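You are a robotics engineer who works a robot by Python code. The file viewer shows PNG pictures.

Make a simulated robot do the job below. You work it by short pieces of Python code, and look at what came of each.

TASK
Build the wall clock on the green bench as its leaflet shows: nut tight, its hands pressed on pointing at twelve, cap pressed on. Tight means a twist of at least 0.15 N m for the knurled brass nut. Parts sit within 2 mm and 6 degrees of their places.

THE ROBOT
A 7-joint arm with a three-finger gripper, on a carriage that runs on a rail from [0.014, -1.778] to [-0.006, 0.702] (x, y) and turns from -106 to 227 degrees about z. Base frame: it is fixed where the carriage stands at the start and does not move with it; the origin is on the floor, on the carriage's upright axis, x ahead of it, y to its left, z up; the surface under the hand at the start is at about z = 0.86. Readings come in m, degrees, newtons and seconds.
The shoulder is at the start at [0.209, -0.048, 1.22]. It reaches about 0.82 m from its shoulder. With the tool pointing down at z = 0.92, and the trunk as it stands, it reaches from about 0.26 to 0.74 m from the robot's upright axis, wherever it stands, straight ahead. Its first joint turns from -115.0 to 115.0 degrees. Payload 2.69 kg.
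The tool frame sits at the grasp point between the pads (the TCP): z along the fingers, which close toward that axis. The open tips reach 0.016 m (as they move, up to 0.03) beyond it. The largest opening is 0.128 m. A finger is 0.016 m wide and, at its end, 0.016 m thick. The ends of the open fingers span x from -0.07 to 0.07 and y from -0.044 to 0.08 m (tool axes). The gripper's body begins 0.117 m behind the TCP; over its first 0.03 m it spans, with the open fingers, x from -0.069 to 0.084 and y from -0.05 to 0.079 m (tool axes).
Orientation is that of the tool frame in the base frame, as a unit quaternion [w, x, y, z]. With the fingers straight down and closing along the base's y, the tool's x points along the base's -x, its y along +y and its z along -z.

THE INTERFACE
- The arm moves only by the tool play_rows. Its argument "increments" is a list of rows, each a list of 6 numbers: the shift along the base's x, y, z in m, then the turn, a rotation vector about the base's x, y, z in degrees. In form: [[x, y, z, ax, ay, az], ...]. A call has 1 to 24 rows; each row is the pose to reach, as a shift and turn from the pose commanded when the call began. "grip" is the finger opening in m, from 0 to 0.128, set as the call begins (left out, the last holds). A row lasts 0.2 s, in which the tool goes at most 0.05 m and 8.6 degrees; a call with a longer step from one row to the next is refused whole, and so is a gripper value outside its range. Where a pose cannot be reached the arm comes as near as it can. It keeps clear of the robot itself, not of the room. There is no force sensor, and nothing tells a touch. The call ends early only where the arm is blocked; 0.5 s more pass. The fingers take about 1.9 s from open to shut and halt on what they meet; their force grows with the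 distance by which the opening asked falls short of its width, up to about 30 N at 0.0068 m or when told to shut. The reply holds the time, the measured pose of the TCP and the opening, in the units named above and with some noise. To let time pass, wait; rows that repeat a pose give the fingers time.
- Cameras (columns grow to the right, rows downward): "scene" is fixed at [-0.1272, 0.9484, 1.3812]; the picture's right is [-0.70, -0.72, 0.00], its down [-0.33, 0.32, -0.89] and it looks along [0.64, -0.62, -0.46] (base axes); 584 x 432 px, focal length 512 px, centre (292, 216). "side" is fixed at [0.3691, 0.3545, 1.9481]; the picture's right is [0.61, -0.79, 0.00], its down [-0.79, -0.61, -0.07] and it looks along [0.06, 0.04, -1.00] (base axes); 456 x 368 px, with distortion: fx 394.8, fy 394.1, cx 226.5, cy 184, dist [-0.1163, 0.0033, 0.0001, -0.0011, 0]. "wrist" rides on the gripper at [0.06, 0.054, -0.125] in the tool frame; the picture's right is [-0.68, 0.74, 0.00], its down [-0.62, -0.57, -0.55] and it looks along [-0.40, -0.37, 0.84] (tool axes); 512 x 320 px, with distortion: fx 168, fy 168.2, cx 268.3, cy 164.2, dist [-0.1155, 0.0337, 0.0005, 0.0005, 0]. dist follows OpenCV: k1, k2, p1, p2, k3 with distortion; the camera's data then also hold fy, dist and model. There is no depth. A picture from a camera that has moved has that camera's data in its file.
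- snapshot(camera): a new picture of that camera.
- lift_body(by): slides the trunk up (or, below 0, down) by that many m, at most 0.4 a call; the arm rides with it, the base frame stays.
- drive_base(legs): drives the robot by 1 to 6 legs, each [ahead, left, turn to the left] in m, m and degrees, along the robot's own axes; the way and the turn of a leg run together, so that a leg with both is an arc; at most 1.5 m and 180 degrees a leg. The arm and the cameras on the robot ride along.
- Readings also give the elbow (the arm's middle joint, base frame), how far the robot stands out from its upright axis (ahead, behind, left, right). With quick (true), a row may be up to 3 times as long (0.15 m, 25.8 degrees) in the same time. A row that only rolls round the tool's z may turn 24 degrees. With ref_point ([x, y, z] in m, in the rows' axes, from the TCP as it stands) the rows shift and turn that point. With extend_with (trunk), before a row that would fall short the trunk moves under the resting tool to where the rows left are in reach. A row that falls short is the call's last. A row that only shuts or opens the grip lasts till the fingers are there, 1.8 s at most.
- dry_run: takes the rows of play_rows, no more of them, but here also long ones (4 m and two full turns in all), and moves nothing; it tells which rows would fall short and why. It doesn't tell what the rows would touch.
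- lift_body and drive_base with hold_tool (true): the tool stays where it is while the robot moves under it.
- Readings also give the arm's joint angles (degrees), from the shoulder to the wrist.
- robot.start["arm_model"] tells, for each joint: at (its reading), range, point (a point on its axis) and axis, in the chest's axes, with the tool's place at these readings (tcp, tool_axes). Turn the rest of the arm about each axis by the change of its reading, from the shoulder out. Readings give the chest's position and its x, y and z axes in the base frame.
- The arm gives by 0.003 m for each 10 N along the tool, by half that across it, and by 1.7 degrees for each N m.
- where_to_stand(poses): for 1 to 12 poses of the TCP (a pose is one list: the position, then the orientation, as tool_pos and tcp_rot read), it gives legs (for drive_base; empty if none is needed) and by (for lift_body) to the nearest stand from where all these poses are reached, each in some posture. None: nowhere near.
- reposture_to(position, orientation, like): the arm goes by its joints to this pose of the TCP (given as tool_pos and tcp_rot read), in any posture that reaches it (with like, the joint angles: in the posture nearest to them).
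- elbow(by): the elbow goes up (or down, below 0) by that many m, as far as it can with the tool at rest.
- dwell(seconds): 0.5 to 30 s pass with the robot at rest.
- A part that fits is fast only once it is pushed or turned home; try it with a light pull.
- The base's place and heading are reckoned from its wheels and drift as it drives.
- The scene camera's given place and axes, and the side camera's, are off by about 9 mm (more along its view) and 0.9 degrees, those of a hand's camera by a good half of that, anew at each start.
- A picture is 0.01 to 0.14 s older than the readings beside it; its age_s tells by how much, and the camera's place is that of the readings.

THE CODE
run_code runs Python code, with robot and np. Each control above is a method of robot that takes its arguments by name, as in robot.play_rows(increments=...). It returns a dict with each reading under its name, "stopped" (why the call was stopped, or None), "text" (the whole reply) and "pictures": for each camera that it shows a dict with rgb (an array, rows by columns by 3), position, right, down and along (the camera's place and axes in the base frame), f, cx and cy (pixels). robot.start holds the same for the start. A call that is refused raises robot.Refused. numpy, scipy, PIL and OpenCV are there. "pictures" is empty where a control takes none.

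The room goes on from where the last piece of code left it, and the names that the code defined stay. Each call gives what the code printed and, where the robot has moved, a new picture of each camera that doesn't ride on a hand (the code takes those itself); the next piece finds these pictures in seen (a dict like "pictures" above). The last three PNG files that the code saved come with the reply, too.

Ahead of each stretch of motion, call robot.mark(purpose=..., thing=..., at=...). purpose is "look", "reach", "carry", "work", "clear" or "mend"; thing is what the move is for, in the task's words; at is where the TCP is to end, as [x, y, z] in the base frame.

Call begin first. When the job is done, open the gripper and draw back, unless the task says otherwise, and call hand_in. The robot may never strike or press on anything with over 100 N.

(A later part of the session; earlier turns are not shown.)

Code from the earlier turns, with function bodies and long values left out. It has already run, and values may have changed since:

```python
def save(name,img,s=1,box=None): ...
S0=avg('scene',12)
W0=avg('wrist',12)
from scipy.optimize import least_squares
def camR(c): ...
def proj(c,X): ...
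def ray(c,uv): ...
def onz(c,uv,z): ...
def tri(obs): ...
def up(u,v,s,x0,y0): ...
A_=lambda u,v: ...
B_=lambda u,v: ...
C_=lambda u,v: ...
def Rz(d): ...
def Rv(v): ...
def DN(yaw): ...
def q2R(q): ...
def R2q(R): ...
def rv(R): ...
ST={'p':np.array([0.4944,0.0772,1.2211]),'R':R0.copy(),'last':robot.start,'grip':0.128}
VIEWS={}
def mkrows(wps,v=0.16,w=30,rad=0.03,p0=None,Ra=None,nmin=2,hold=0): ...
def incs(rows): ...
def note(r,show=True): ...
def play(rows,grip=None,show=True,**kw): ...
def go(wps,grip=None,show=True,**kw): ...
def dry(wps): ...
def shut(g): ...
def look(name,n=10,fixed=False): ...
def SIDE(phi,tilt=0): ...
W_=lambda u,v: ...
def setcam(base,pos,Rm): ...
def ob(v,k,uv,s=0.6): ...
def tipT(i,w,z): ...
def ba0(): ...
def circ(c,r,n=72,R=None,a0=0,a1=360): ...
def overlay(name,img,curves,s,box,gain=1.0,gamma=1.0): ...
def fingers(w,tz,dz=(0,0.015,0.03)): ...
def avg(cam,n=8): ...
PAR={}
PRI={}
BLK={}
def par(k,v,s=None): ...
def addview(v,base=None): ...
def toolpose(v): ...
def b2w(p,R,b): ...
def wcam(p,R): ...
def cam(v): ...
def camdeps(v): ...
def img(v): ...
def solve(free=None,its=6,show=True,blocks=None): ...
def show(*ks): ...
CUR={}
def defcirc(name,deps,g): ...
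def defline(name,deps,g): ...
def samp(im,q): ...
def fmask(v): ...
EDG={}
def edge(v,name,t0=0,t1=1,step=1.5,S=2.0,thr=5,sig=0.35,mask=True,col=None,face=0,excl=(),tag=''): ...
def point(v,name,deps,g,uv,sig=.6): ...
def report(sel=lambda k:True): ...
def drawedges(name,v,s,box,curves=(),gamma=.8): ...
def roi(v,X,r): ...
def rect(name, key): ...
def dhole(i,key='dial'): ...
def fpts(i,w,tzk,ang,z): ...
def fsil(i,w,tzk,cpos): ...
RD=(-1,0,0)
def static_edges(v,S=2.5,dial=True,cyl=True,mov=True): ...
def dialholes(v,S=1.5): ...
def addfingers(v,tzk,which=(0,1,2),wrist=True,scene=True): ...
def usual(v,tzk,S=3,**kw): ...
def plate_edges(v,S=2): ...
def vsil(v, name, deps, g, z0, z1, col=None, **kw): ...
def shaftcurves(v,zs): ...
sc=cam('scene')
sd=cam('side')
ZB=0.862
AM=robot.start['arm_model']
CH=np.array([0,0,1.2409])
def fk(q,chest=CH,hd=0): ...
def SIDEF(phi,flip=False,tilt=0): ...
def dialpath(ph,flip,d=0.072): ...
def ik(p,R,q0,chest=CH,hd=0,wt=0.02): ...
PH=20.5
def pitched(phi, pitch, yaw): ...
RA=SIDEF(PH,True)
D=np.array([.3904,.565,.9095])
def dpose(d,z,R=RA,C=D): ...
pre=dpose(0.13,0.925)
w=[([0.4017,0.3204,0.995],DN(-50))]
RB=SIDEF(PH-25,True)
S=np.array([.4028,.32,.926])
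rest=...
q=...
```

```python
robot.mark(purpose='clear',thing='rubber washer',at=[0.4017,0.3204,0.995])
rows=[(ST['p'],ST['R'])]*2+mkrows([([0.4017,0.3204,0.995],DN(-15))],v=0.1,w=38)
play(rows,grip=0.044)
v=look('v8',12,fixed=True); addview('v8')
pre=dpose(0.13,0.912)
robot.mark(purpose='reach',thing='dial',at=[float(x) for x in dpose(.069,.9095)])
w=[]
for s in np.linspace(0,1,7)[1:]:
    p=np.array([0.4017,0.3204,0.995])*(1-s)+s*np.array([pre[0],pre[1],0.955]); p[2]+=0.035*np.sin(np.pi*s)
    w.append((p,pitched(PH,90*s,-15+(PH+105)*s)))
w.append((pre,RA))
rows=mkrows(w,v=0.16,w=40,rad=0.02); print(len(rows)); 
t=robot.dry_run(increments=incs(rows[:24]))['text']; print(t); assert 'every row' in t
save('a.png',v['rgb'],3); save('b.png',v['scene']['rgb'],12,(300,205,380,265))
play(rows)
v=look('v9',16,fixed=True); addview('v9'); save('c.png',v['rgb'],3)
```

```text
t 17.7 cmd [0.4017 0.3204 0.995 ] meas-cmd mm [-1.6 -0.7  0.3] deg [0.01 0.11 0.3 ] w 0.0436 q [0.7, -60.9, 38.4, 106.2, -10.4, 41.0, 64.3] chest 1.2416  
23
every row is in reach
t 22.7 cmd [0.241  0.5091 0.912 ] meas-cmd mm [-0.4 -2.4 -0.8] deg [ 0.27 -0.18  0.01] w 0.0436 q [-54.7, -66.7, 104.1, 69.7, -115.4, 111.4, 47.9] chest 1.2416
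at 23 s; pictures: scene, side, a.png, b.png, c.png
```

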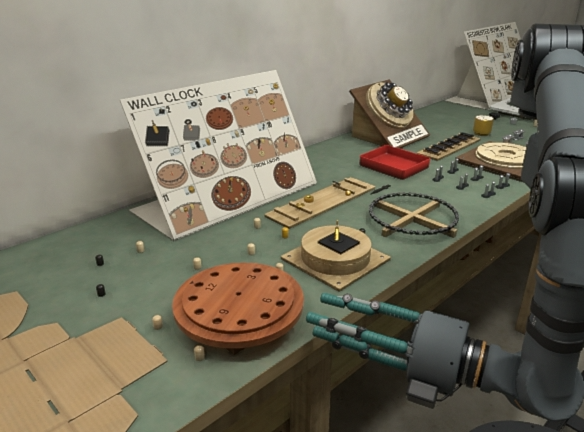

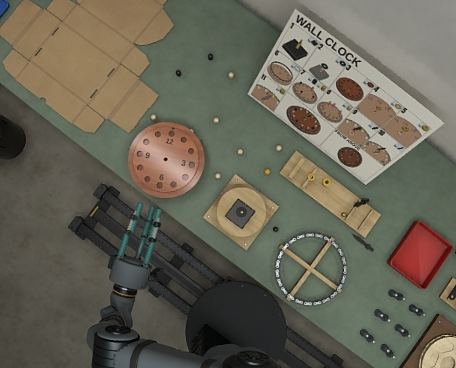

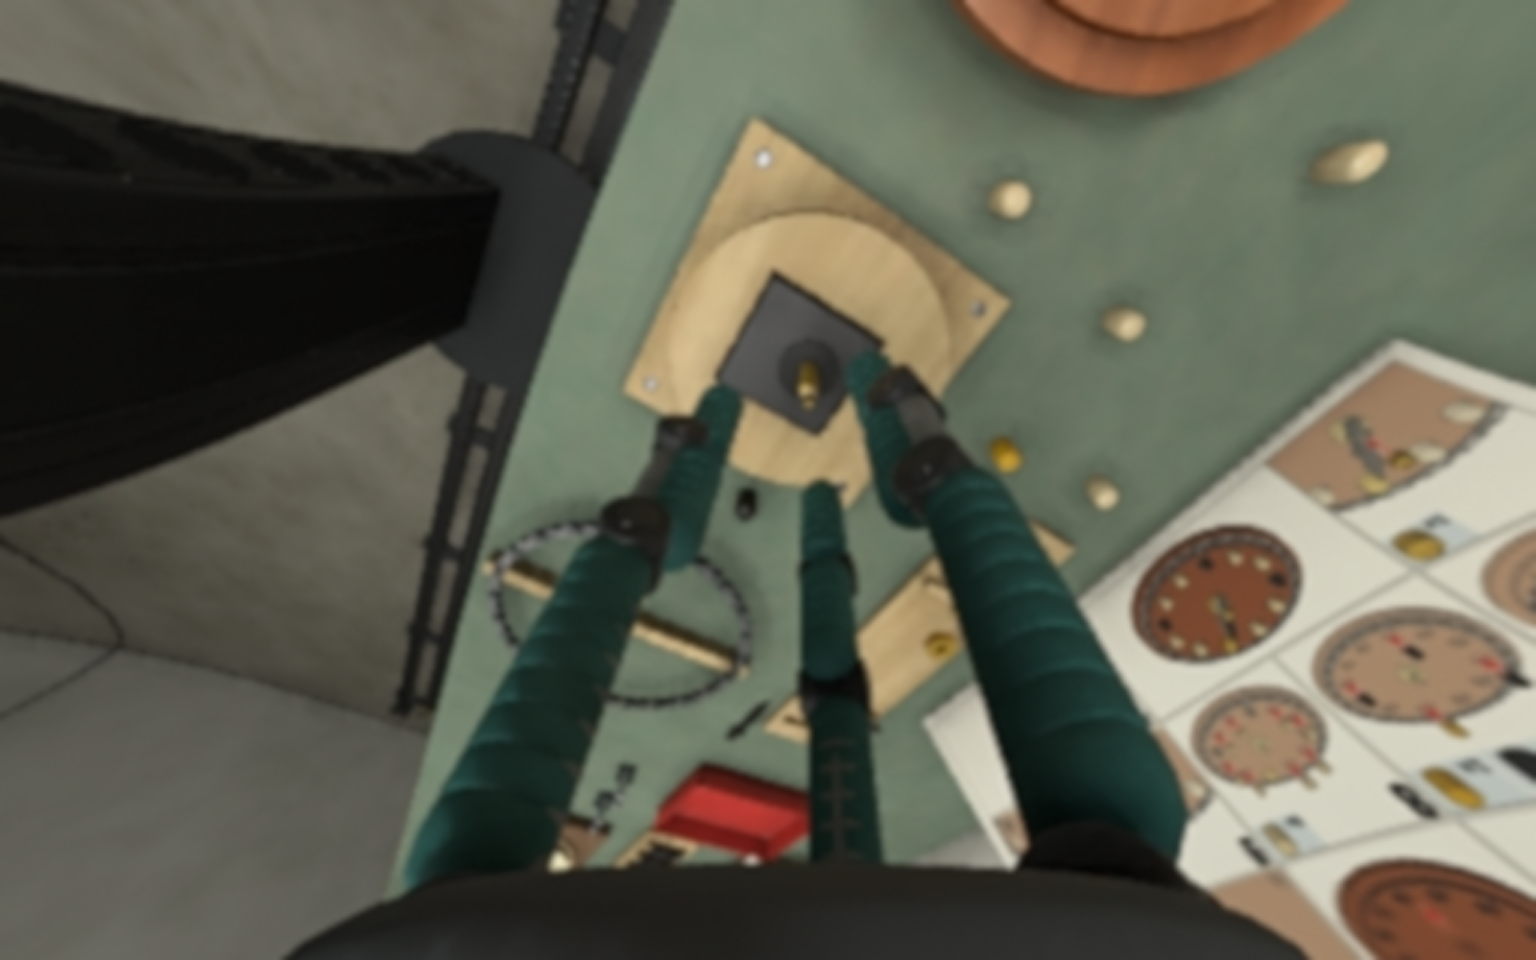

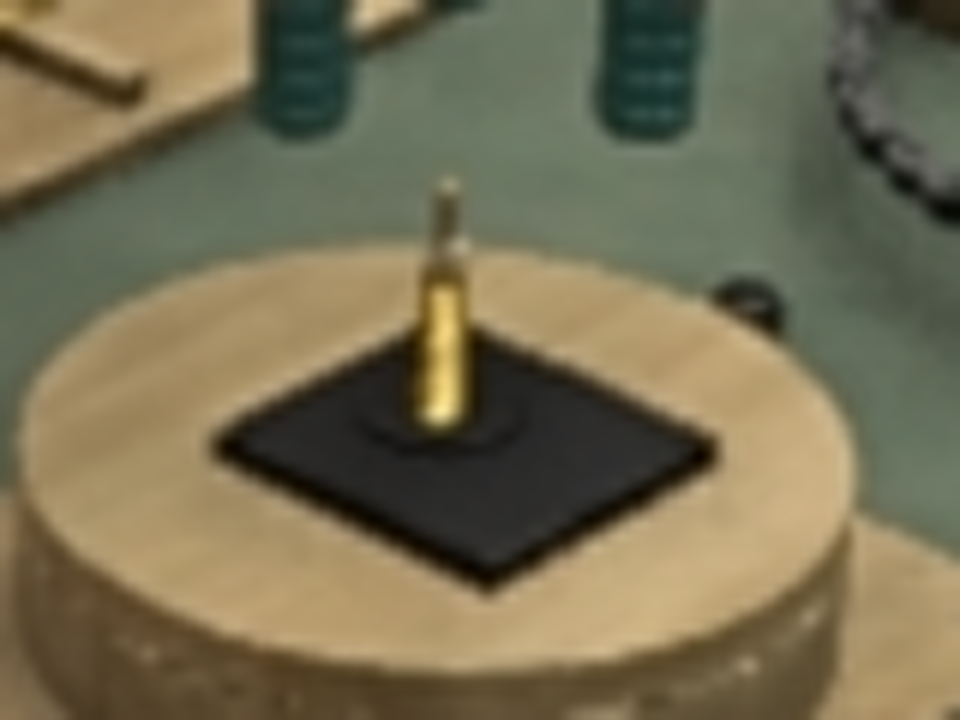

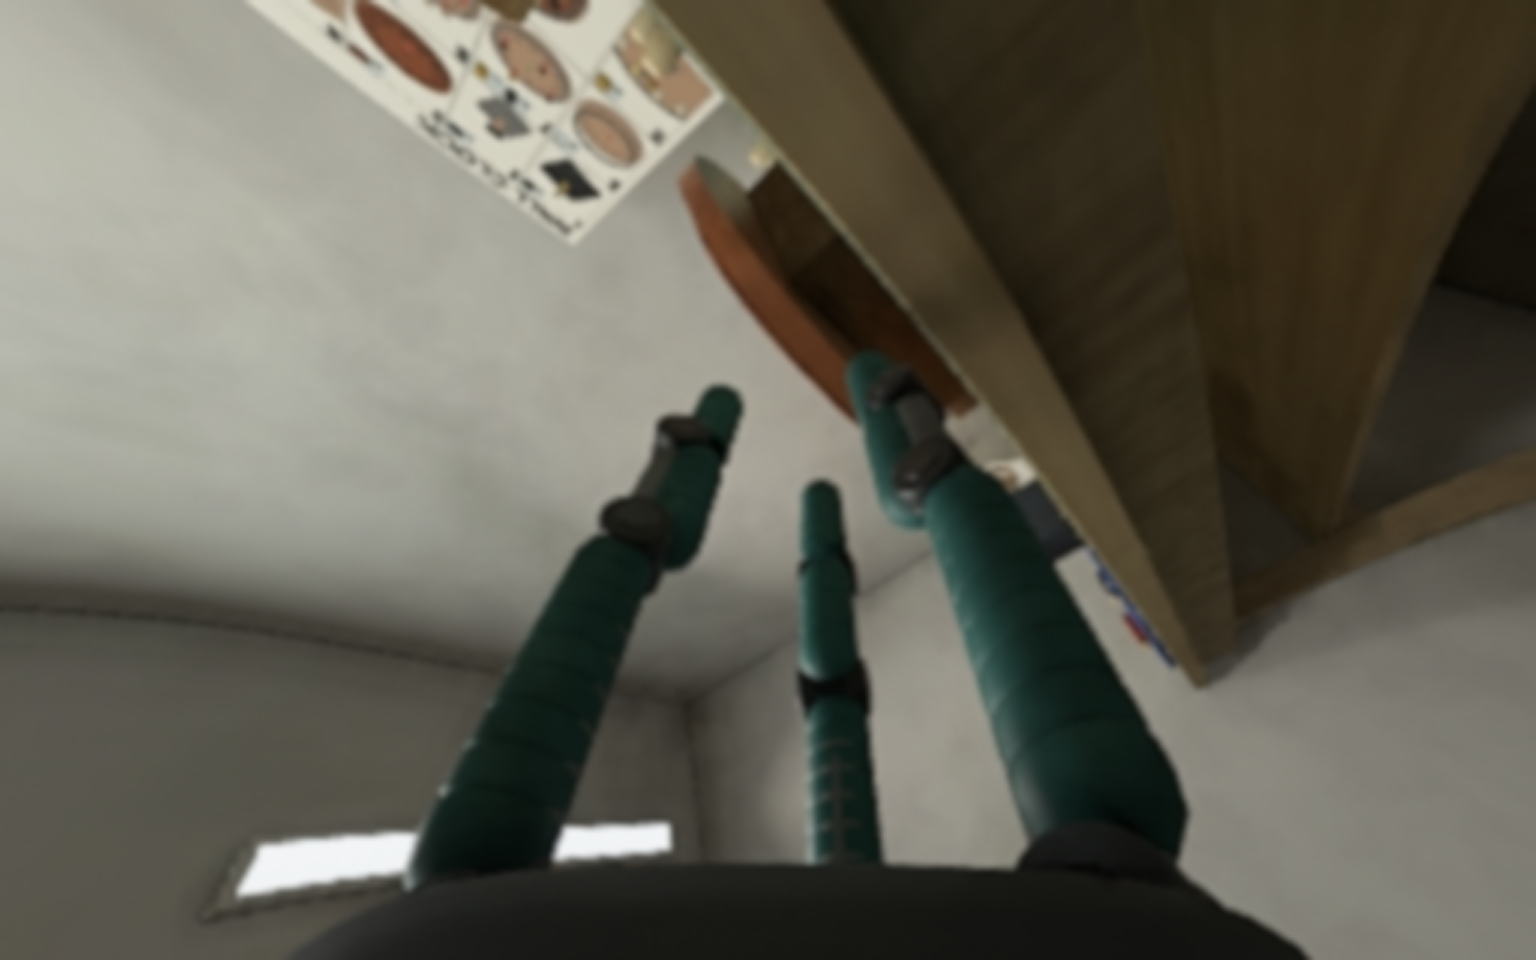

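```python
par('tz44',[29.6],.7)
usual('v8','tz44'); plate_edges('v8'); edge('v8','dface',col=RD,S=2,face=-.8); edge('v8','dbot',face=-.6,col=(-1,.3,.5),S=2,thr=2)
par('bench',[277.5,-0.5,861.5]); defline('bench',['bench'],lambda:[(PAR['bench'][0]+np.radians(PAR['bench'][1])*(y-320),y,PAR['bench'][2]) for y in(900,-200)])
PRI['dv_v9']=(np.zeros(6),np.array([1.5,1.5,1.5,.25,.25,.25]))
def dfing(v,tzk,views=('scene','side')):
    # silhouettes of the pads in the fixed cameras, any tool attitude
    w=VIEWS[v]['width']
    for cn in views:
        vv=cn+'@'+v; p,R=toolpose(v); cp=R.T@(cam(vv)['position']-p)
        for i in range(3):
            a0,a1,af=fsil(i,w,tzk,cp)
            for j,a in enumerate((a0,a1)):
                n='f%d_%d%s'%(i,j,vv); CUR[n]=(['fing',tzk]+camdeps(v)[1:],(lambda i,a:lambda t:(lambda pr:pr[0]+fpts(i,w,tzk,a+0*np.asarray(t),3+16*np.asarray(t))@pr[1].T)(toolpose(v)))(i,a))
                edge(vv,n,mask=False,step=1.2,thr=8,S=1.8)
for rep in range(3):
    S=3 if rep==0 else 1.8
    edge('scene',"bench",.15,.6,col=(1,-1,-1),S=S,step=3,thr=3); edge('side','bench',.2,.8,col=(.3,-1,0),S=S,step=3,thr=3)
    for v in('v4','v5','v8','v7'): edge(v,'bench',.35,.62,col=(.3,-1,0),S=S,step=3,thr=3)
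    edge('v9','bench',.3,.45,col=None,S=S,step=2,thr=5)
    edge('v9','drim',face=-.7,col=None,S=S,thr=10); edge('v9','dbot',face=-.5,col=None,S=S,thr=4); dfing('v9','tz44'); addfingers('v9','tz44',scene=False)
    solve(its=4)
show('dv_v9','dv_v8','bench','dbot','drim','dial','he')
drawedges('a.png','v9',8,(210,20,350,170),['drim','dbot','bench','dface']); drawedges('b.png','scene@v9',8,(270,270,420,380)); drawedges('c.png','side@v9',12,(100,170,200,270))
```

```text
cost 1362.2 n 7678 it 3
cost 1313.3 n 7653 it 3
cost 1305.7 n 7645 it 3
dv_v9 [-2.38 -3.43 -0.96 -0.19 -0.02  0.2 ] +- [1.1  0.59 0.47 0.1  0.15 0.17]
dv_v8 [-0.67 -0.39  0.66  0.07  0.12  0.06] +- [0.19 0.18 0.18 0.06 0.05 0.04]
bench [277.67  -0.3  860.04] +- [0.27 0.06 0.46]
dbot [890.48] +- [0.47]
drim [902.48 102.73] +- [0.47 0.13]
dial [391.32 565.36 910.09  87.59  25.35] +- [0.3  0.32 0.45 0.14 0.08]
he [-3.98 -0.14 -9.65  0.04  0.28  0.19] +- [0.16 0.15 0.44 0.04 0.05 0.04]
at 23 s; pictures: a.png, b.png, c.png
```

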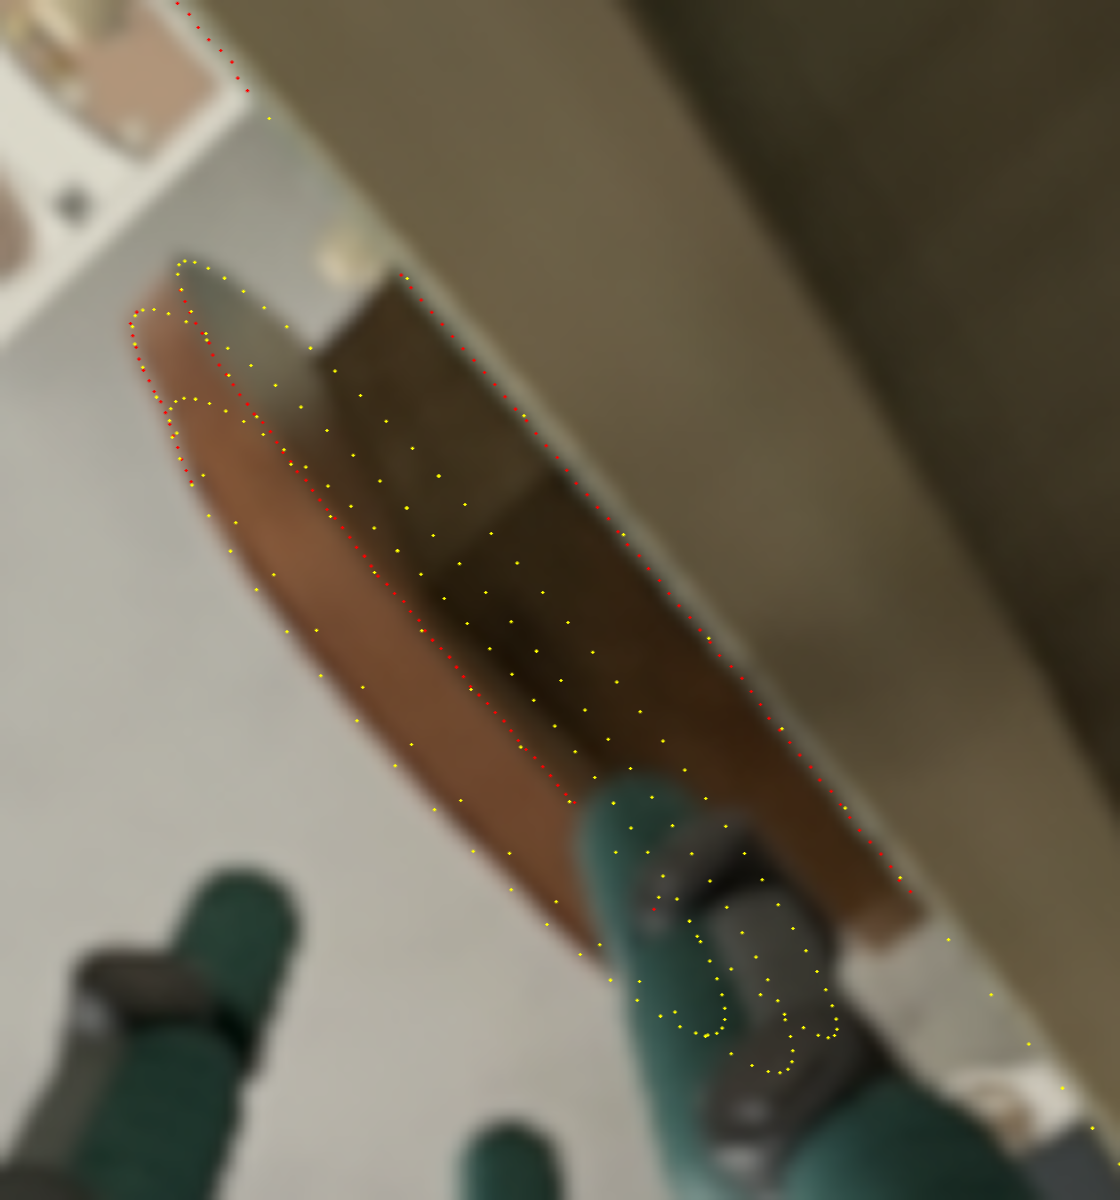

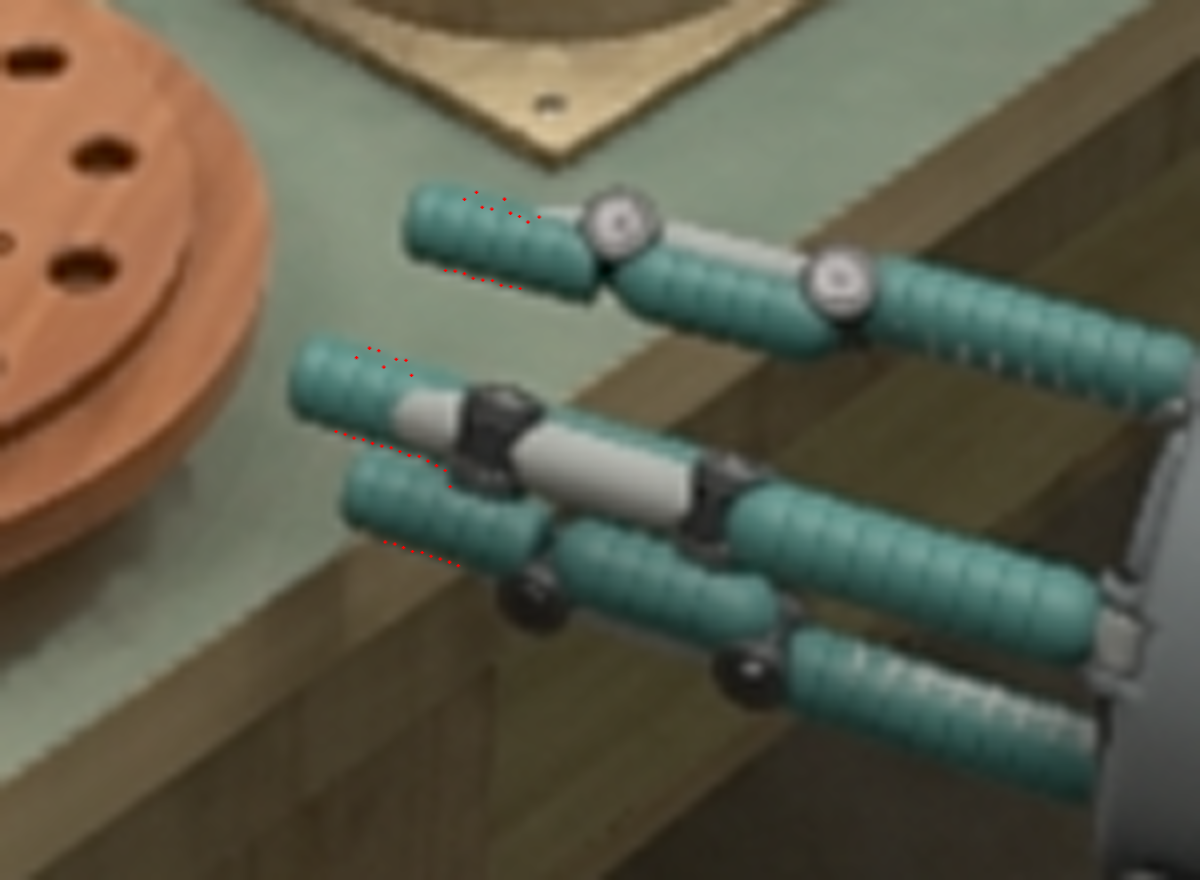

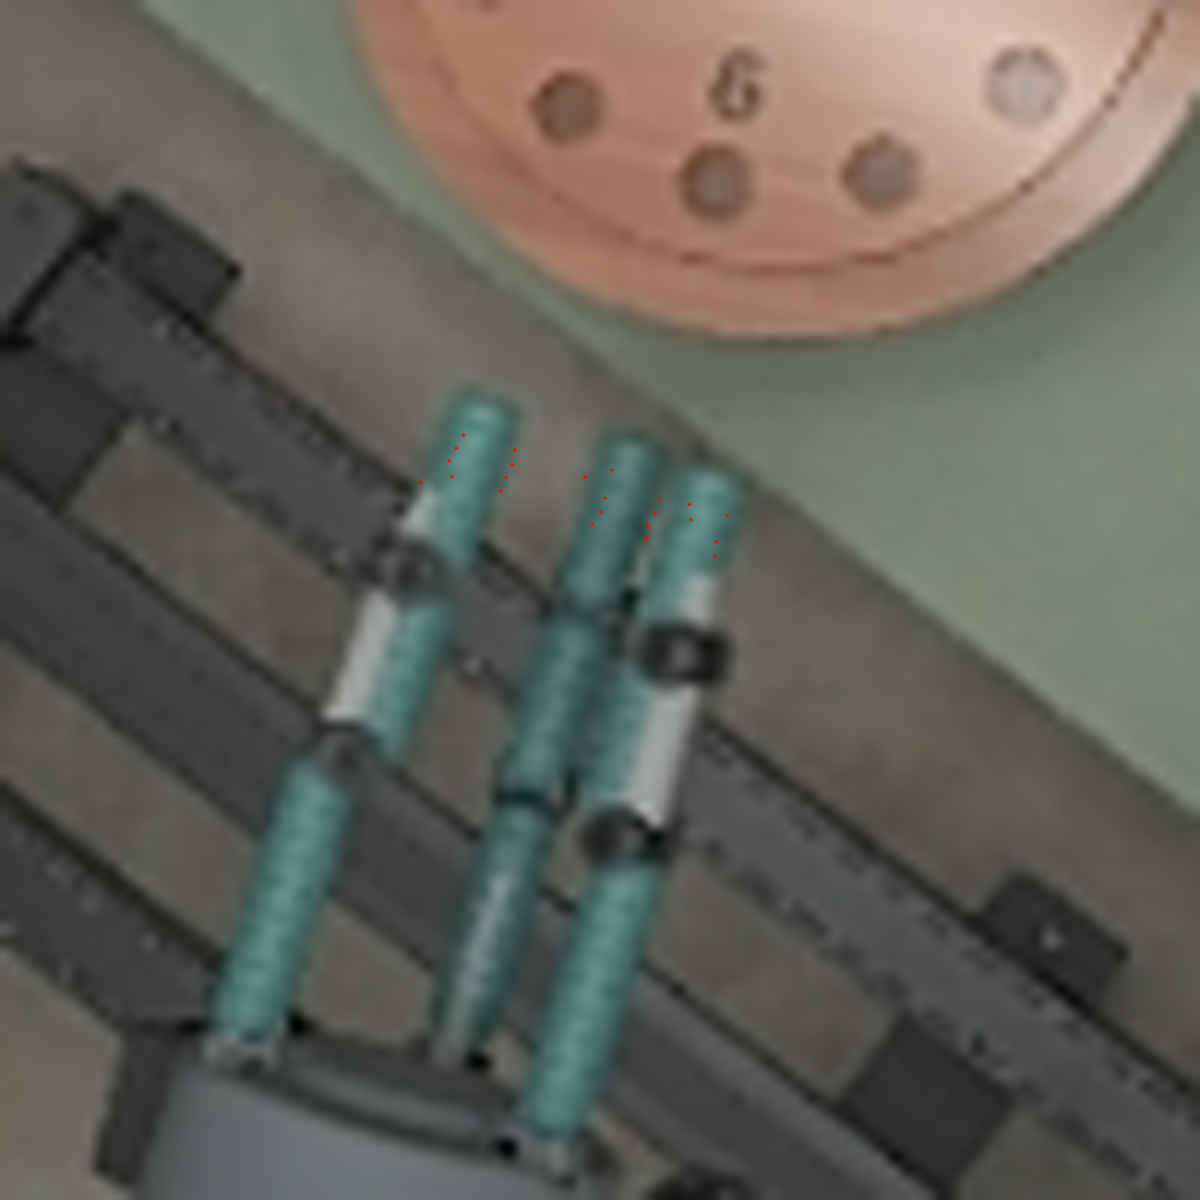

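```python
_img=img
def img(v):
    if v.endswith('#t'):   # tealness
        im=_img(v[:-2]); r,g,b=im[...,0],im[...,1],im[...,2]; t=200*(g+b-2*r)/(r+g+b+30); return np.stack([t,t,t],-1)
    return _img(v)
def dfing(v,tzk,views=('scene','side'),S=2.5,which=(0,1,2)):
    w=VIEWS[v]['width']
    for cn in views:
        vv=cn+'@'+v+'#t'; p,R=toolpose(v); cp=R.T@(cam(vv)['position']-p)
        for i in which:
            a0,a1,af=fsil(i,w,tzk,cp)
            for j,a in enumerate((a0,a1)):
                n='f%d_%d%s'%(i,j,vv); CUR[n]=(['fing',tzk]+camdeps(v)[1:],(lambda i,a:lambda t:(lambda pr:pr[0]+fpts(i,w,tzk,a+0*np.asarray(t),3+13*np.asarray(t))@pr[1].T)(toolpose(v)))(i,a))
                edge(vv,n,mask=False,step=1.2,thr=12,S=S)
def drop(f):
    for k in [k for k in BLK if f(k)]: BLK.pop(k); EDG.pop(k,None)
drop(lambda k:k[1] in('scene@v9','side@v9'))
for rep in range(3):
    dfing('v9','tz44',S=2.5 if rep==0 else 1.5); edge('v9','drim',face=-.7,col=None,S=2,thr=10)
    edge('v9','dface',face=-.5,col=None,S=1.5,thr=10)
    solve(its=4)
show('dv_v9','dv_v8','bench','dbot','drim','dial','he','scene','side','cyl','sh'); report(lambda k:'v9' in k[1])
p,R=toolpose('v9')
for nm,cn,s,box in(('b.png','scene',8,(270,270,420,380)),('c.png','side',12,(100,170,200,270))):
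    overlay(nm,img(cn+'@v9'),[np.vstack([o for k,(o,sg) in EDG.items() if k[1]==cn+'@v9#t'])]+[proj(cam(cn),p+f@R.T) for f in fingers(.0436,.0296,(0,.03))],s,box)
```

```text
cost 1315.6 n 7699 it 3
cost 1308.3 n 7695 it 3
cost 1311.1 n 7696 it 3
dv_v9 [-1.66 -3.29 -0.26 -0.1   0.17  0.19] +- [0.9  0.53 0.46 0.1  0.15 0.16]
dv_v8 [-0.66 -0.36  0.61  0.06  0.12  0.07] +- [0.19 0.18 0.18 0.06 0.05 0.04]
bench [277.77  -0.35 860.45] +- [0.27 0.06 0.46]
dbot [890.63] +- [0.46]
drim [902.57 102.75] +- [0.45 0.13]
dial [391.24 565.39 909.96  87.53  25.32] +- [0.29 0.32 0.45 0.14 0.08]
he [-3.95 -0.11 -9.77  0.04  0.28  0.19] +- [0.16 0.15 0.44 0.04 0.05 0.04]
scene [-13.51  14.29   9.59  -0.13   0.02   0.18] +- [0.95 0.93 0.93 0.04 0.05 0.05]
side [ 3.65  8.75  1.8  -0.67 -0.34 -0.42] +- [3.09 2.69 1.19 0.14 0.17 0.05]
cyl [402.92 320.41 900.66  65.82] +- [0.17 0.18 0.44 0.08]
sh [403.08 320.09 946.27] +- [0.31 0.4  0.7 ]
v9 bench 60 med 0.36 mad 0.10 | v9 dbot 56 med -0.12 mad 0.11 | tool@v9 f0_1tool@v9 5 med -0.69 mad 0.13 | tool@v9 f0_ttool@v9 10 med 0.62 mad 0.12 | tool@v9 f1_0tool@v9 5 med -0.19 mad 0.12 | tool@v9 f1_1tool@v9 5 med 0.18 mad 0.00 | tool@v9 f1_ttool@v9 10 med -0.13 mad 0.00 | tool@v9 f2_0tool@v9 6 med 0.05 mad 0.07 | tool@v9 f2_1tool@v9 6 med 0.31 mad 0.00 | tool@v9 f2_ttool@v9 9 med -0.25 mad 0.12 | scene@v9#t f0_0scene@v9#t 6 med 1.02 mad 0.31 | scene@v9#t f0_1scene@v9#t 7 med 0.02 mad 0.12 | scene@v9#t f1_0scene@v9#t 7 med 0.14 mad 0.00 | scene@v9#t f1_1scene@v9#t 7 med 0.64 mad 0.12 | scene@v9#t f2_0scene@v9#t 7 med 0.01 mad 0.12 | scene@v9#t f2_1scene@v9#t 7 med 0.25 mad 0.13 | side@v9#t f0_0side@v9#t 4 med 0.41 mad 0.94 | side@v9#t f0_1side@v9#t 4 med -0.41 mad 0.06 | side@v9#t f1_0side@v9#t 4 med -0.10 mad 0.00 | side@v9#t f1_1side@v9#t 3 med -0.10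 mad 0.00 | side@v9#t f2_0side@v9#t 4 med -0.47 mad 0.00 | side@v9#t f2_1side@v9#t 4 med -0.66 mad 0.06 | v9 drim 18 med 0.23 mad 0.36 | v9 dface 58 med -0.01 mad 0.06 |
at 23 s; pictures: b.png, c.png
```

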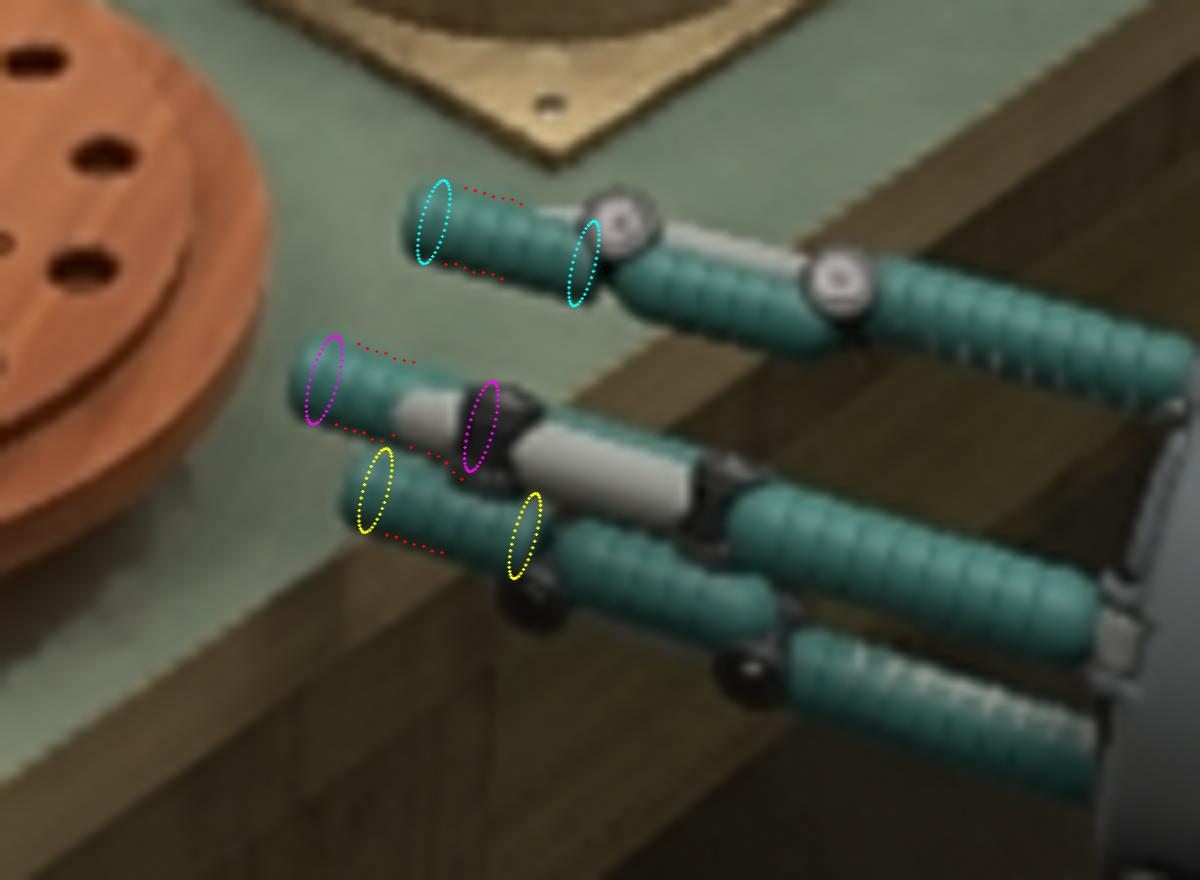

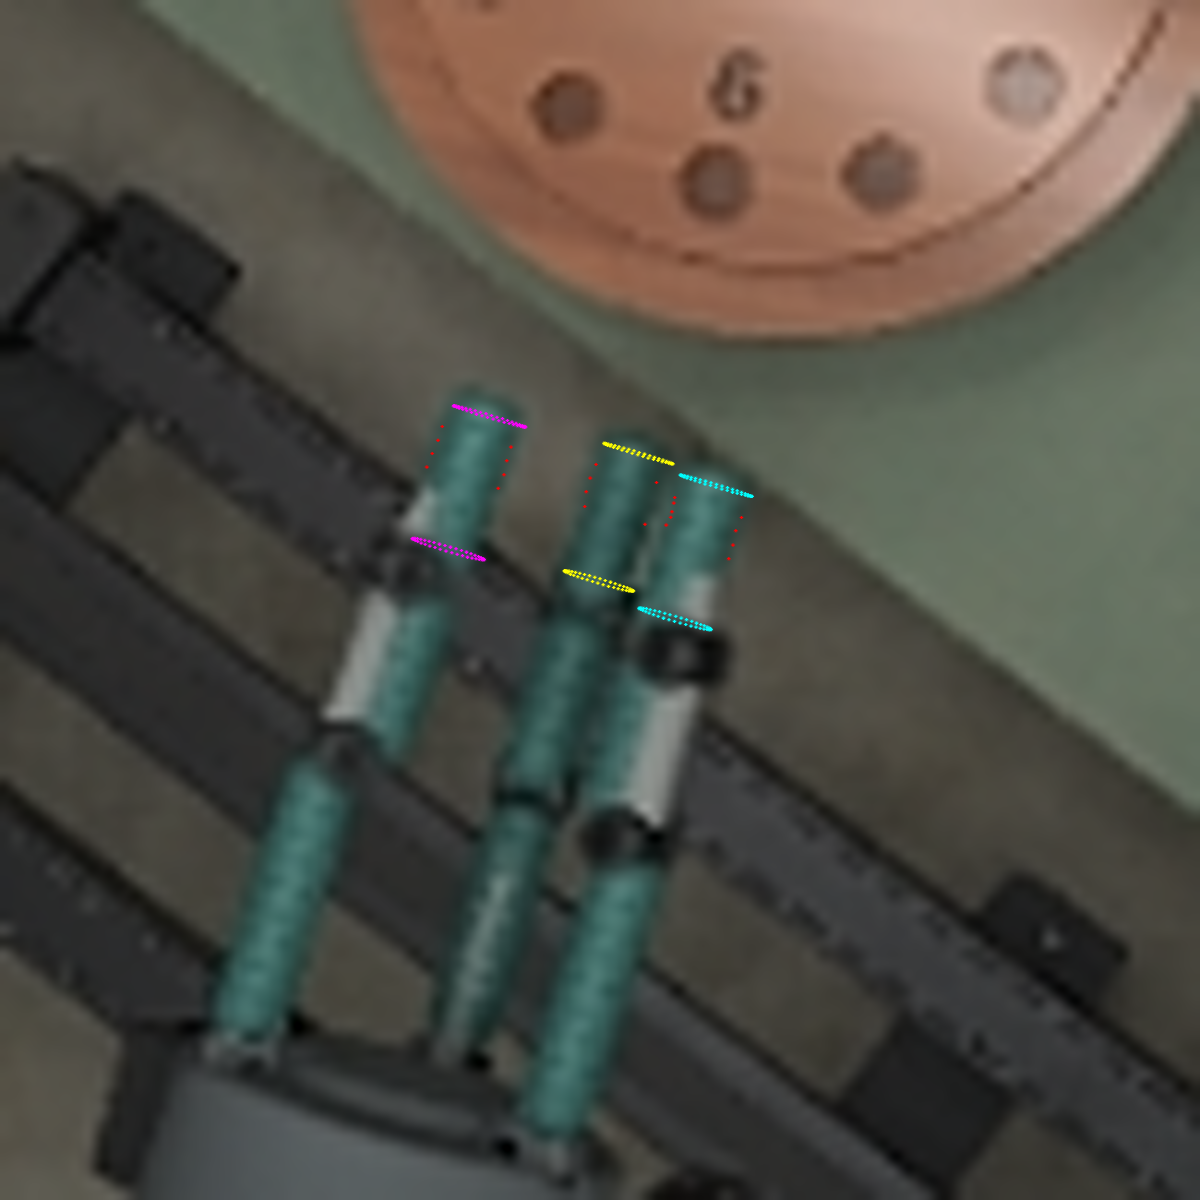

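```python
for k in('iw','iscene','iside'): par(k,[0,0,0],[.6,.5,.5])
_setcam=setcam
def setcam(base,pos,Rm):
    c=_setcam(base,pos,Rm); d=PAR['iw' if base is W0 else 'iscene' if base is S0 else 'iside']
    c['fy']=c.get('fy',c['f'])*(1+d[0]/100); c['f']=c['f']*(1+d[0]/100); c['cx']=c['cx']+d[1]; c['cy']=c['cy']+d[2]; return c
def camdeps(v):
    v=v.split('@')[0]
    if v in('scene','side'): return [v,'i'+v]
    if v=='tool': return ['he','iw']
    return ['he','dv_'+v]+([VIEWS[v]['bs']] if VIEWS[v].get('bs') else [])+['iw']
for k,(d,f) in BLK.items():
    for a,b in(('he','iw'),('scene','iscene'),('side','iside')):
        if a in d and b not in d: d.append(b)
def dtips(v,tzk,views=('scene','side'),S=3,which=(0,1,2)):
    w=VIEWS[v]['width']
    for cn in views:
        vv=cn+'@'+v+'#t'; p,R=toolpose(v); cp=R.T@(cam(vv)['position']-p)
        for i in which:
            a0,a1,af=fsil(i,w,tzk,cp); af=af+np.pi if cp[2]<0.03 else af
            n='f%d_t%s'%(i,vv); CUR[n]=(['fing',tzk]+camdeps(v)[1:],(lambda i,af:lambda t:(lambda pr:pr[0]+fpts(i,w,tzk,af+(np.asarray(t)-.5)*1.3,0*np.asarray(t)+.3)@pr[1].T)(toolpose(v)))(i,af))
            edge(vv,n,mask=False,step=.9,thr=12,S=S)
drop(lambda k:k[1]=='v9' and k[2]=='bench')
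for rep in range(3):
    dtips('v9','tz44',S=3 if rep==0 else 1.5); dfing('v9','tz44',S=1.5); solve(its=5)
show('dv_v9','dv_v8','bench','dbot','drim','dial','he','iw','iscene','iside','scene','side','cyl','sh','tz44','tzo','tz27','tray','plate','mov'); report(lambda k:'v9' in k[1])
for v in VIEWS:
    if 'dv_'+v in PAR: print(v,PAR['dv_'+v].round(2),((VIEWS[v]['meas'][0]-VIEWS[v]['cmd'][0])*1e3).round(1),rv(VIEWS[v]['meas'][1]@VIEWS[v]['cmd'][1].T).round(2))
```

```text
cost 1227.8 n 7665 it 4
cost 1225.1 n 7665 it 4
cost 1225.1 n 7665 it 4
dv_v9 [ 1.01 -1.66  0.34  0.18  0.11 -0.16] +- [0.51 0.4  0.47 0.14 0.14 0.15]
dv_v8 [-0.73 -0.44  0.48  0.05  0.13  0.03] +- [0.19 0.18 0.19 0.06 0.06 0.04]
bench [277.73  -0.31 858.87] +- [0.29 0.06 0.49]
dbot [890.41] +- [0.45]
drim [902.21 102.85] +- [0.46 0.15]
dial [391.1  565.18 909.61  87.61  25.41] +- [0.3  0.35 0.45 0.16 0.08]
he [-3.32 -0.32 -8.52 -0.05  0.4   0.21] +- [0.21 0.18 0.54 0.06 0.06 0.04]
iw [ 0.05 -0.61 -0.83] +- [0.14 0.17 0.24]
iscene [-0.31 -0.05 -0.19] +- [0.3  0.48 0.48]
iside [-0.21  0.15  0.08] +- [0.51 0.49 0.49]
scene [-13.25  11.62   8.95  -0.09   0.01   0.28] +- [2.   2.03 1.66 0.06 0.06 0.07]
side [ 2.79  7.88 -1.17 -0.65 -0.4  -0.38] +- [3.09 2.85 5.62 0.16 0.17 0.05]
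cyl [402.98 320.39 899.96  65.75] +- [0.18 0.18 0.44 0.08]
sh [403.09 320.29 945.94] +- [0.3  0.37 0.68]
tz44 [29.81] +- [0.39]
tzo [16.4] +- [0.4]
tz27 [28.96] +- [0.39]
tray [594.1  151.56 866.69  40.12 150.4    0.44] +- [0.27 0.29 0.46 0.07 0.22 0.06]
plate [402.71 320.42 867.61  74.97  74.99   0.52] +- [0.18 0.19 0.44 0.09 0.1  0.05]
mov [396.93 320.77 902.6   29.95  29.03   0.6 ] +- [0.18 0.2  0.47 0.06 0.07 0.16]
v9 dbot 56 med 0.02 mad 0.09 | tool@v9 f0_1tool@v9 5 med -0.76 mad 0.13 | tool@v9 f0_ttool@v9 10 med 0.67 mad 0.10 | tool@v9 f1_0tool@v9 5 med -0.22 mad 0.12 | tool@v9 f1_1tool@v9 5 med 0.16 mad 0.02 | tool@v9 f1_ttool@v9 10 med -0.12 mad 0.00 | tool@v9 f2_0tool@v9 6 med 0.05 mad 0.07 | tool@v9 f2_1tool@v9 6 med 0.32 mad 0.01 | tool@v9 f2_ttool@v9 9 med -0.24 mad 0.11 | v9 drim 18 med -0.13 mad 0.19 | v9 dface 58 med -0.00 mad 0.08 | scene@v9#t f0_tscene@v9#t 7 med 0.00 mad 0.12 | scene@v9#t f1_tscene@v9#t 7 med -0.26 mad 0.25 | scene@v9#t f2_tscene@v9#t 7 med 0.00 mad 0.12 | side@v9#t f0_tside@v9#t 4 med -0.25 mad 0.13 | side@v9#t f1_tside@v9#t 4 med -0.43 mad 0.12 | side@v9#t f2_tside@v9#t 4 med -0.31 mad 0.06 | scene@v9#t f0_0scene@v9#t 5 med 1.12 mad 0.13 | scene@v9#t f0_1scene@v9#t 7 med 0.12 mad 0.13 | scene@v9#t f1_0scene@v9#t 7 med -0.13 mad 0.00 | scene@v9#t f1_1scene@v9#t 7 med 0.37 mad 0.13 | scene@v9#t f2_0scene@v9#t 7 med -0.13 mad 0.12 | scene@v9#t f2_1scene@v9#t 7 med -0.00 mad 0.12 | side@v9#t f0_0side@v9#t 2 med -0.31 mad 0.06 | side@v9#t f0_1side@v9#t 4 med -0.12 mad 0.06 | side@v9#t f1_0side@v9#t 4 med 0.20 mad 0.06 | side@v9#t f1_1side@v9#t 2 med 0.20 mad 0.06 | side@v9#t f2_0side@v9#t 4 med -0.12 mad 0.00 | side@v9#t f2_1side@v9#t 4 med -0.30 mad 0.06 | 
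v0 [ 0.22  0.14 -0.02 -0.05 -0.12 -0.02] [0.2 0.7 0.2] [-0.11  0.11 -0.23]
v1 [-0.02 -0.17 -0.52 -0.13 -0.15 -0.06] [-0.5 -0.6 -0.5] [-0.07 -0.15 -0.19]
v2 [-0.17 -0.62 -0.26  0.24 -0.01 -0.04] [0.4 0.7 0.6] [ 0.16 -0.04  0.16]
v3 [-0.2  -0.25 -0.09 -0.01  0.   -0.07] [-0.5  0.7 -0.8] [-0.12  0.23 -0.16]
v4 [-1.26  0.79 -0.28  0.16  0.01 -0.16] [-1.6  1.  -0.5] [ 0.25  0.05 -0.13]
v5 [ 0.59  0.32 -0.14  0.07  0.12  0.29] [-0.5 -0.7  0.7] [ 0.1  -0.05  0.2 ]
v6 [ 1.05 -0.25  0.34 -0.04  0.01  0.29] [-0.1 -0.8  0.2] [ 0.1  -0.05  0.2 ]
v7 [ 0.46  0.56  0.48  0.02  0.04 -0.13] [-0.5  1.1 -0.1] [ 0.1  -0.05 -0.31]
v8 [-0.73 -0.44  0.48  0.05  0.13  0.03] [-1.6 -0.7  0.3] [0.01 0.11 0.3 ]
v9 [ 1.01 -1.66  0.34  0.18  0.11 -0.16] [-0.4 -2.4 -0.8] [ 0.27 -0.18  0.01]
at 23 s; pictures: none, as the robot has not moved
```

```python
for k in('iw','iscene','iside'): PRI[k]=(np.array([0,-.5,-.5]),np.array([.15,.15,.15]))
solve(); show('dial','dbot','dv_v9','he','sh','cyl','bench')
D=np.r_[PAR['dial'][:2]*1e-3,0]
off=np.array([-0.0008,0.0016,0])
go([(dpose(.118,.9078,RA,D)+off,None),(dpose(.0697,.9078,RA,D)+off,None)],v=0.06,rad=0.004)
v=look('v10',12,fixed=True); addview('v10'); PRI['dv_v10']=(np.zeros(6),np.array([1.5,1.5,1.5,.25,.25,.25])); PAR['dv_v10']=PAR['dv_v9'].copy()
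for rep in range(2):
    dtips('v10','tz44',which=(1,2),S=2); dfing('v10','tz44',which=(1,2),S=1.5); solve(free=['dv_v10'],blocks=lambda k:'v10' in k[1])
show('dv_v10'); p,R=toolpose('v10'); print('tips',p+R@[0,0,.0297],R.T@(PAR['dial'][:3]*1e-3-p))
save('a.png',v['rgb'],3)
for nm,cn,s,box in(('b.png','scene',8,(230,260,380,370)),('c.png','side',12,(110,140,210,240))):
    overlay(nm,img(cn+'@v10'),[proj(cam(cn),p+f@R.T) for f in fingers(.0436,.0296,(0,.03))]+[proj(cam(cn),CUR['drim'][1](np.linspace(0,1,90)))],s,box)
```

```text
cost 1226.7 n 7665 it 5
dial [391.08 565.25 909.63  87.67  25.4 ] +- [0.3  0.33 0.45 0.14 0.08]
dbot [890.42] +- [0.45]
dv_v9 [ 0.94 -1.62  0.34  0.17  0.1  -0.16] +- [0.5  0.38 0.47 0.14 0.14 0.15]
he [-3.36 -0.33 -8.69 -0.03  0.37  0.21] +- [0.19 0.17 0.48 0.05 0.05 0.04]
sh [403.09 320.27 945.97] +- [0.3  0.37 0.68]
cyl [402.99 320.4  900.    65.75] +- [0.17 0.18 0.44 0.08]
bench [277.73  -0.32 858.85] +- [0.28 0.06 0.48]
t 24.5 cmd [0.2974 0.5321 0.9078] meas-cmd mm [ 0.7 -1.6  0.6] deg [ 0.29 -0.01 -0.04] w 0.0436 q [-50.5, -61.3, 105.2, 66.8, -124.2, 109.8, 46.7] chest 1.2416  
cost 29.6 n 66 it 5
cost 27.8 n 63 it 4
dv_v10 [ 0.2  -1.87  0.18 -0.1  -0.01  0.17] +- [0.27 0.21 0.25 0.22 0.24 0.22]
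tips [0.3253 0.5407 0.908 ] [ 0.0003 -0.0017  0.0999]
at 24 s; pictures: scene, side, a.png, b.png, c.png
```

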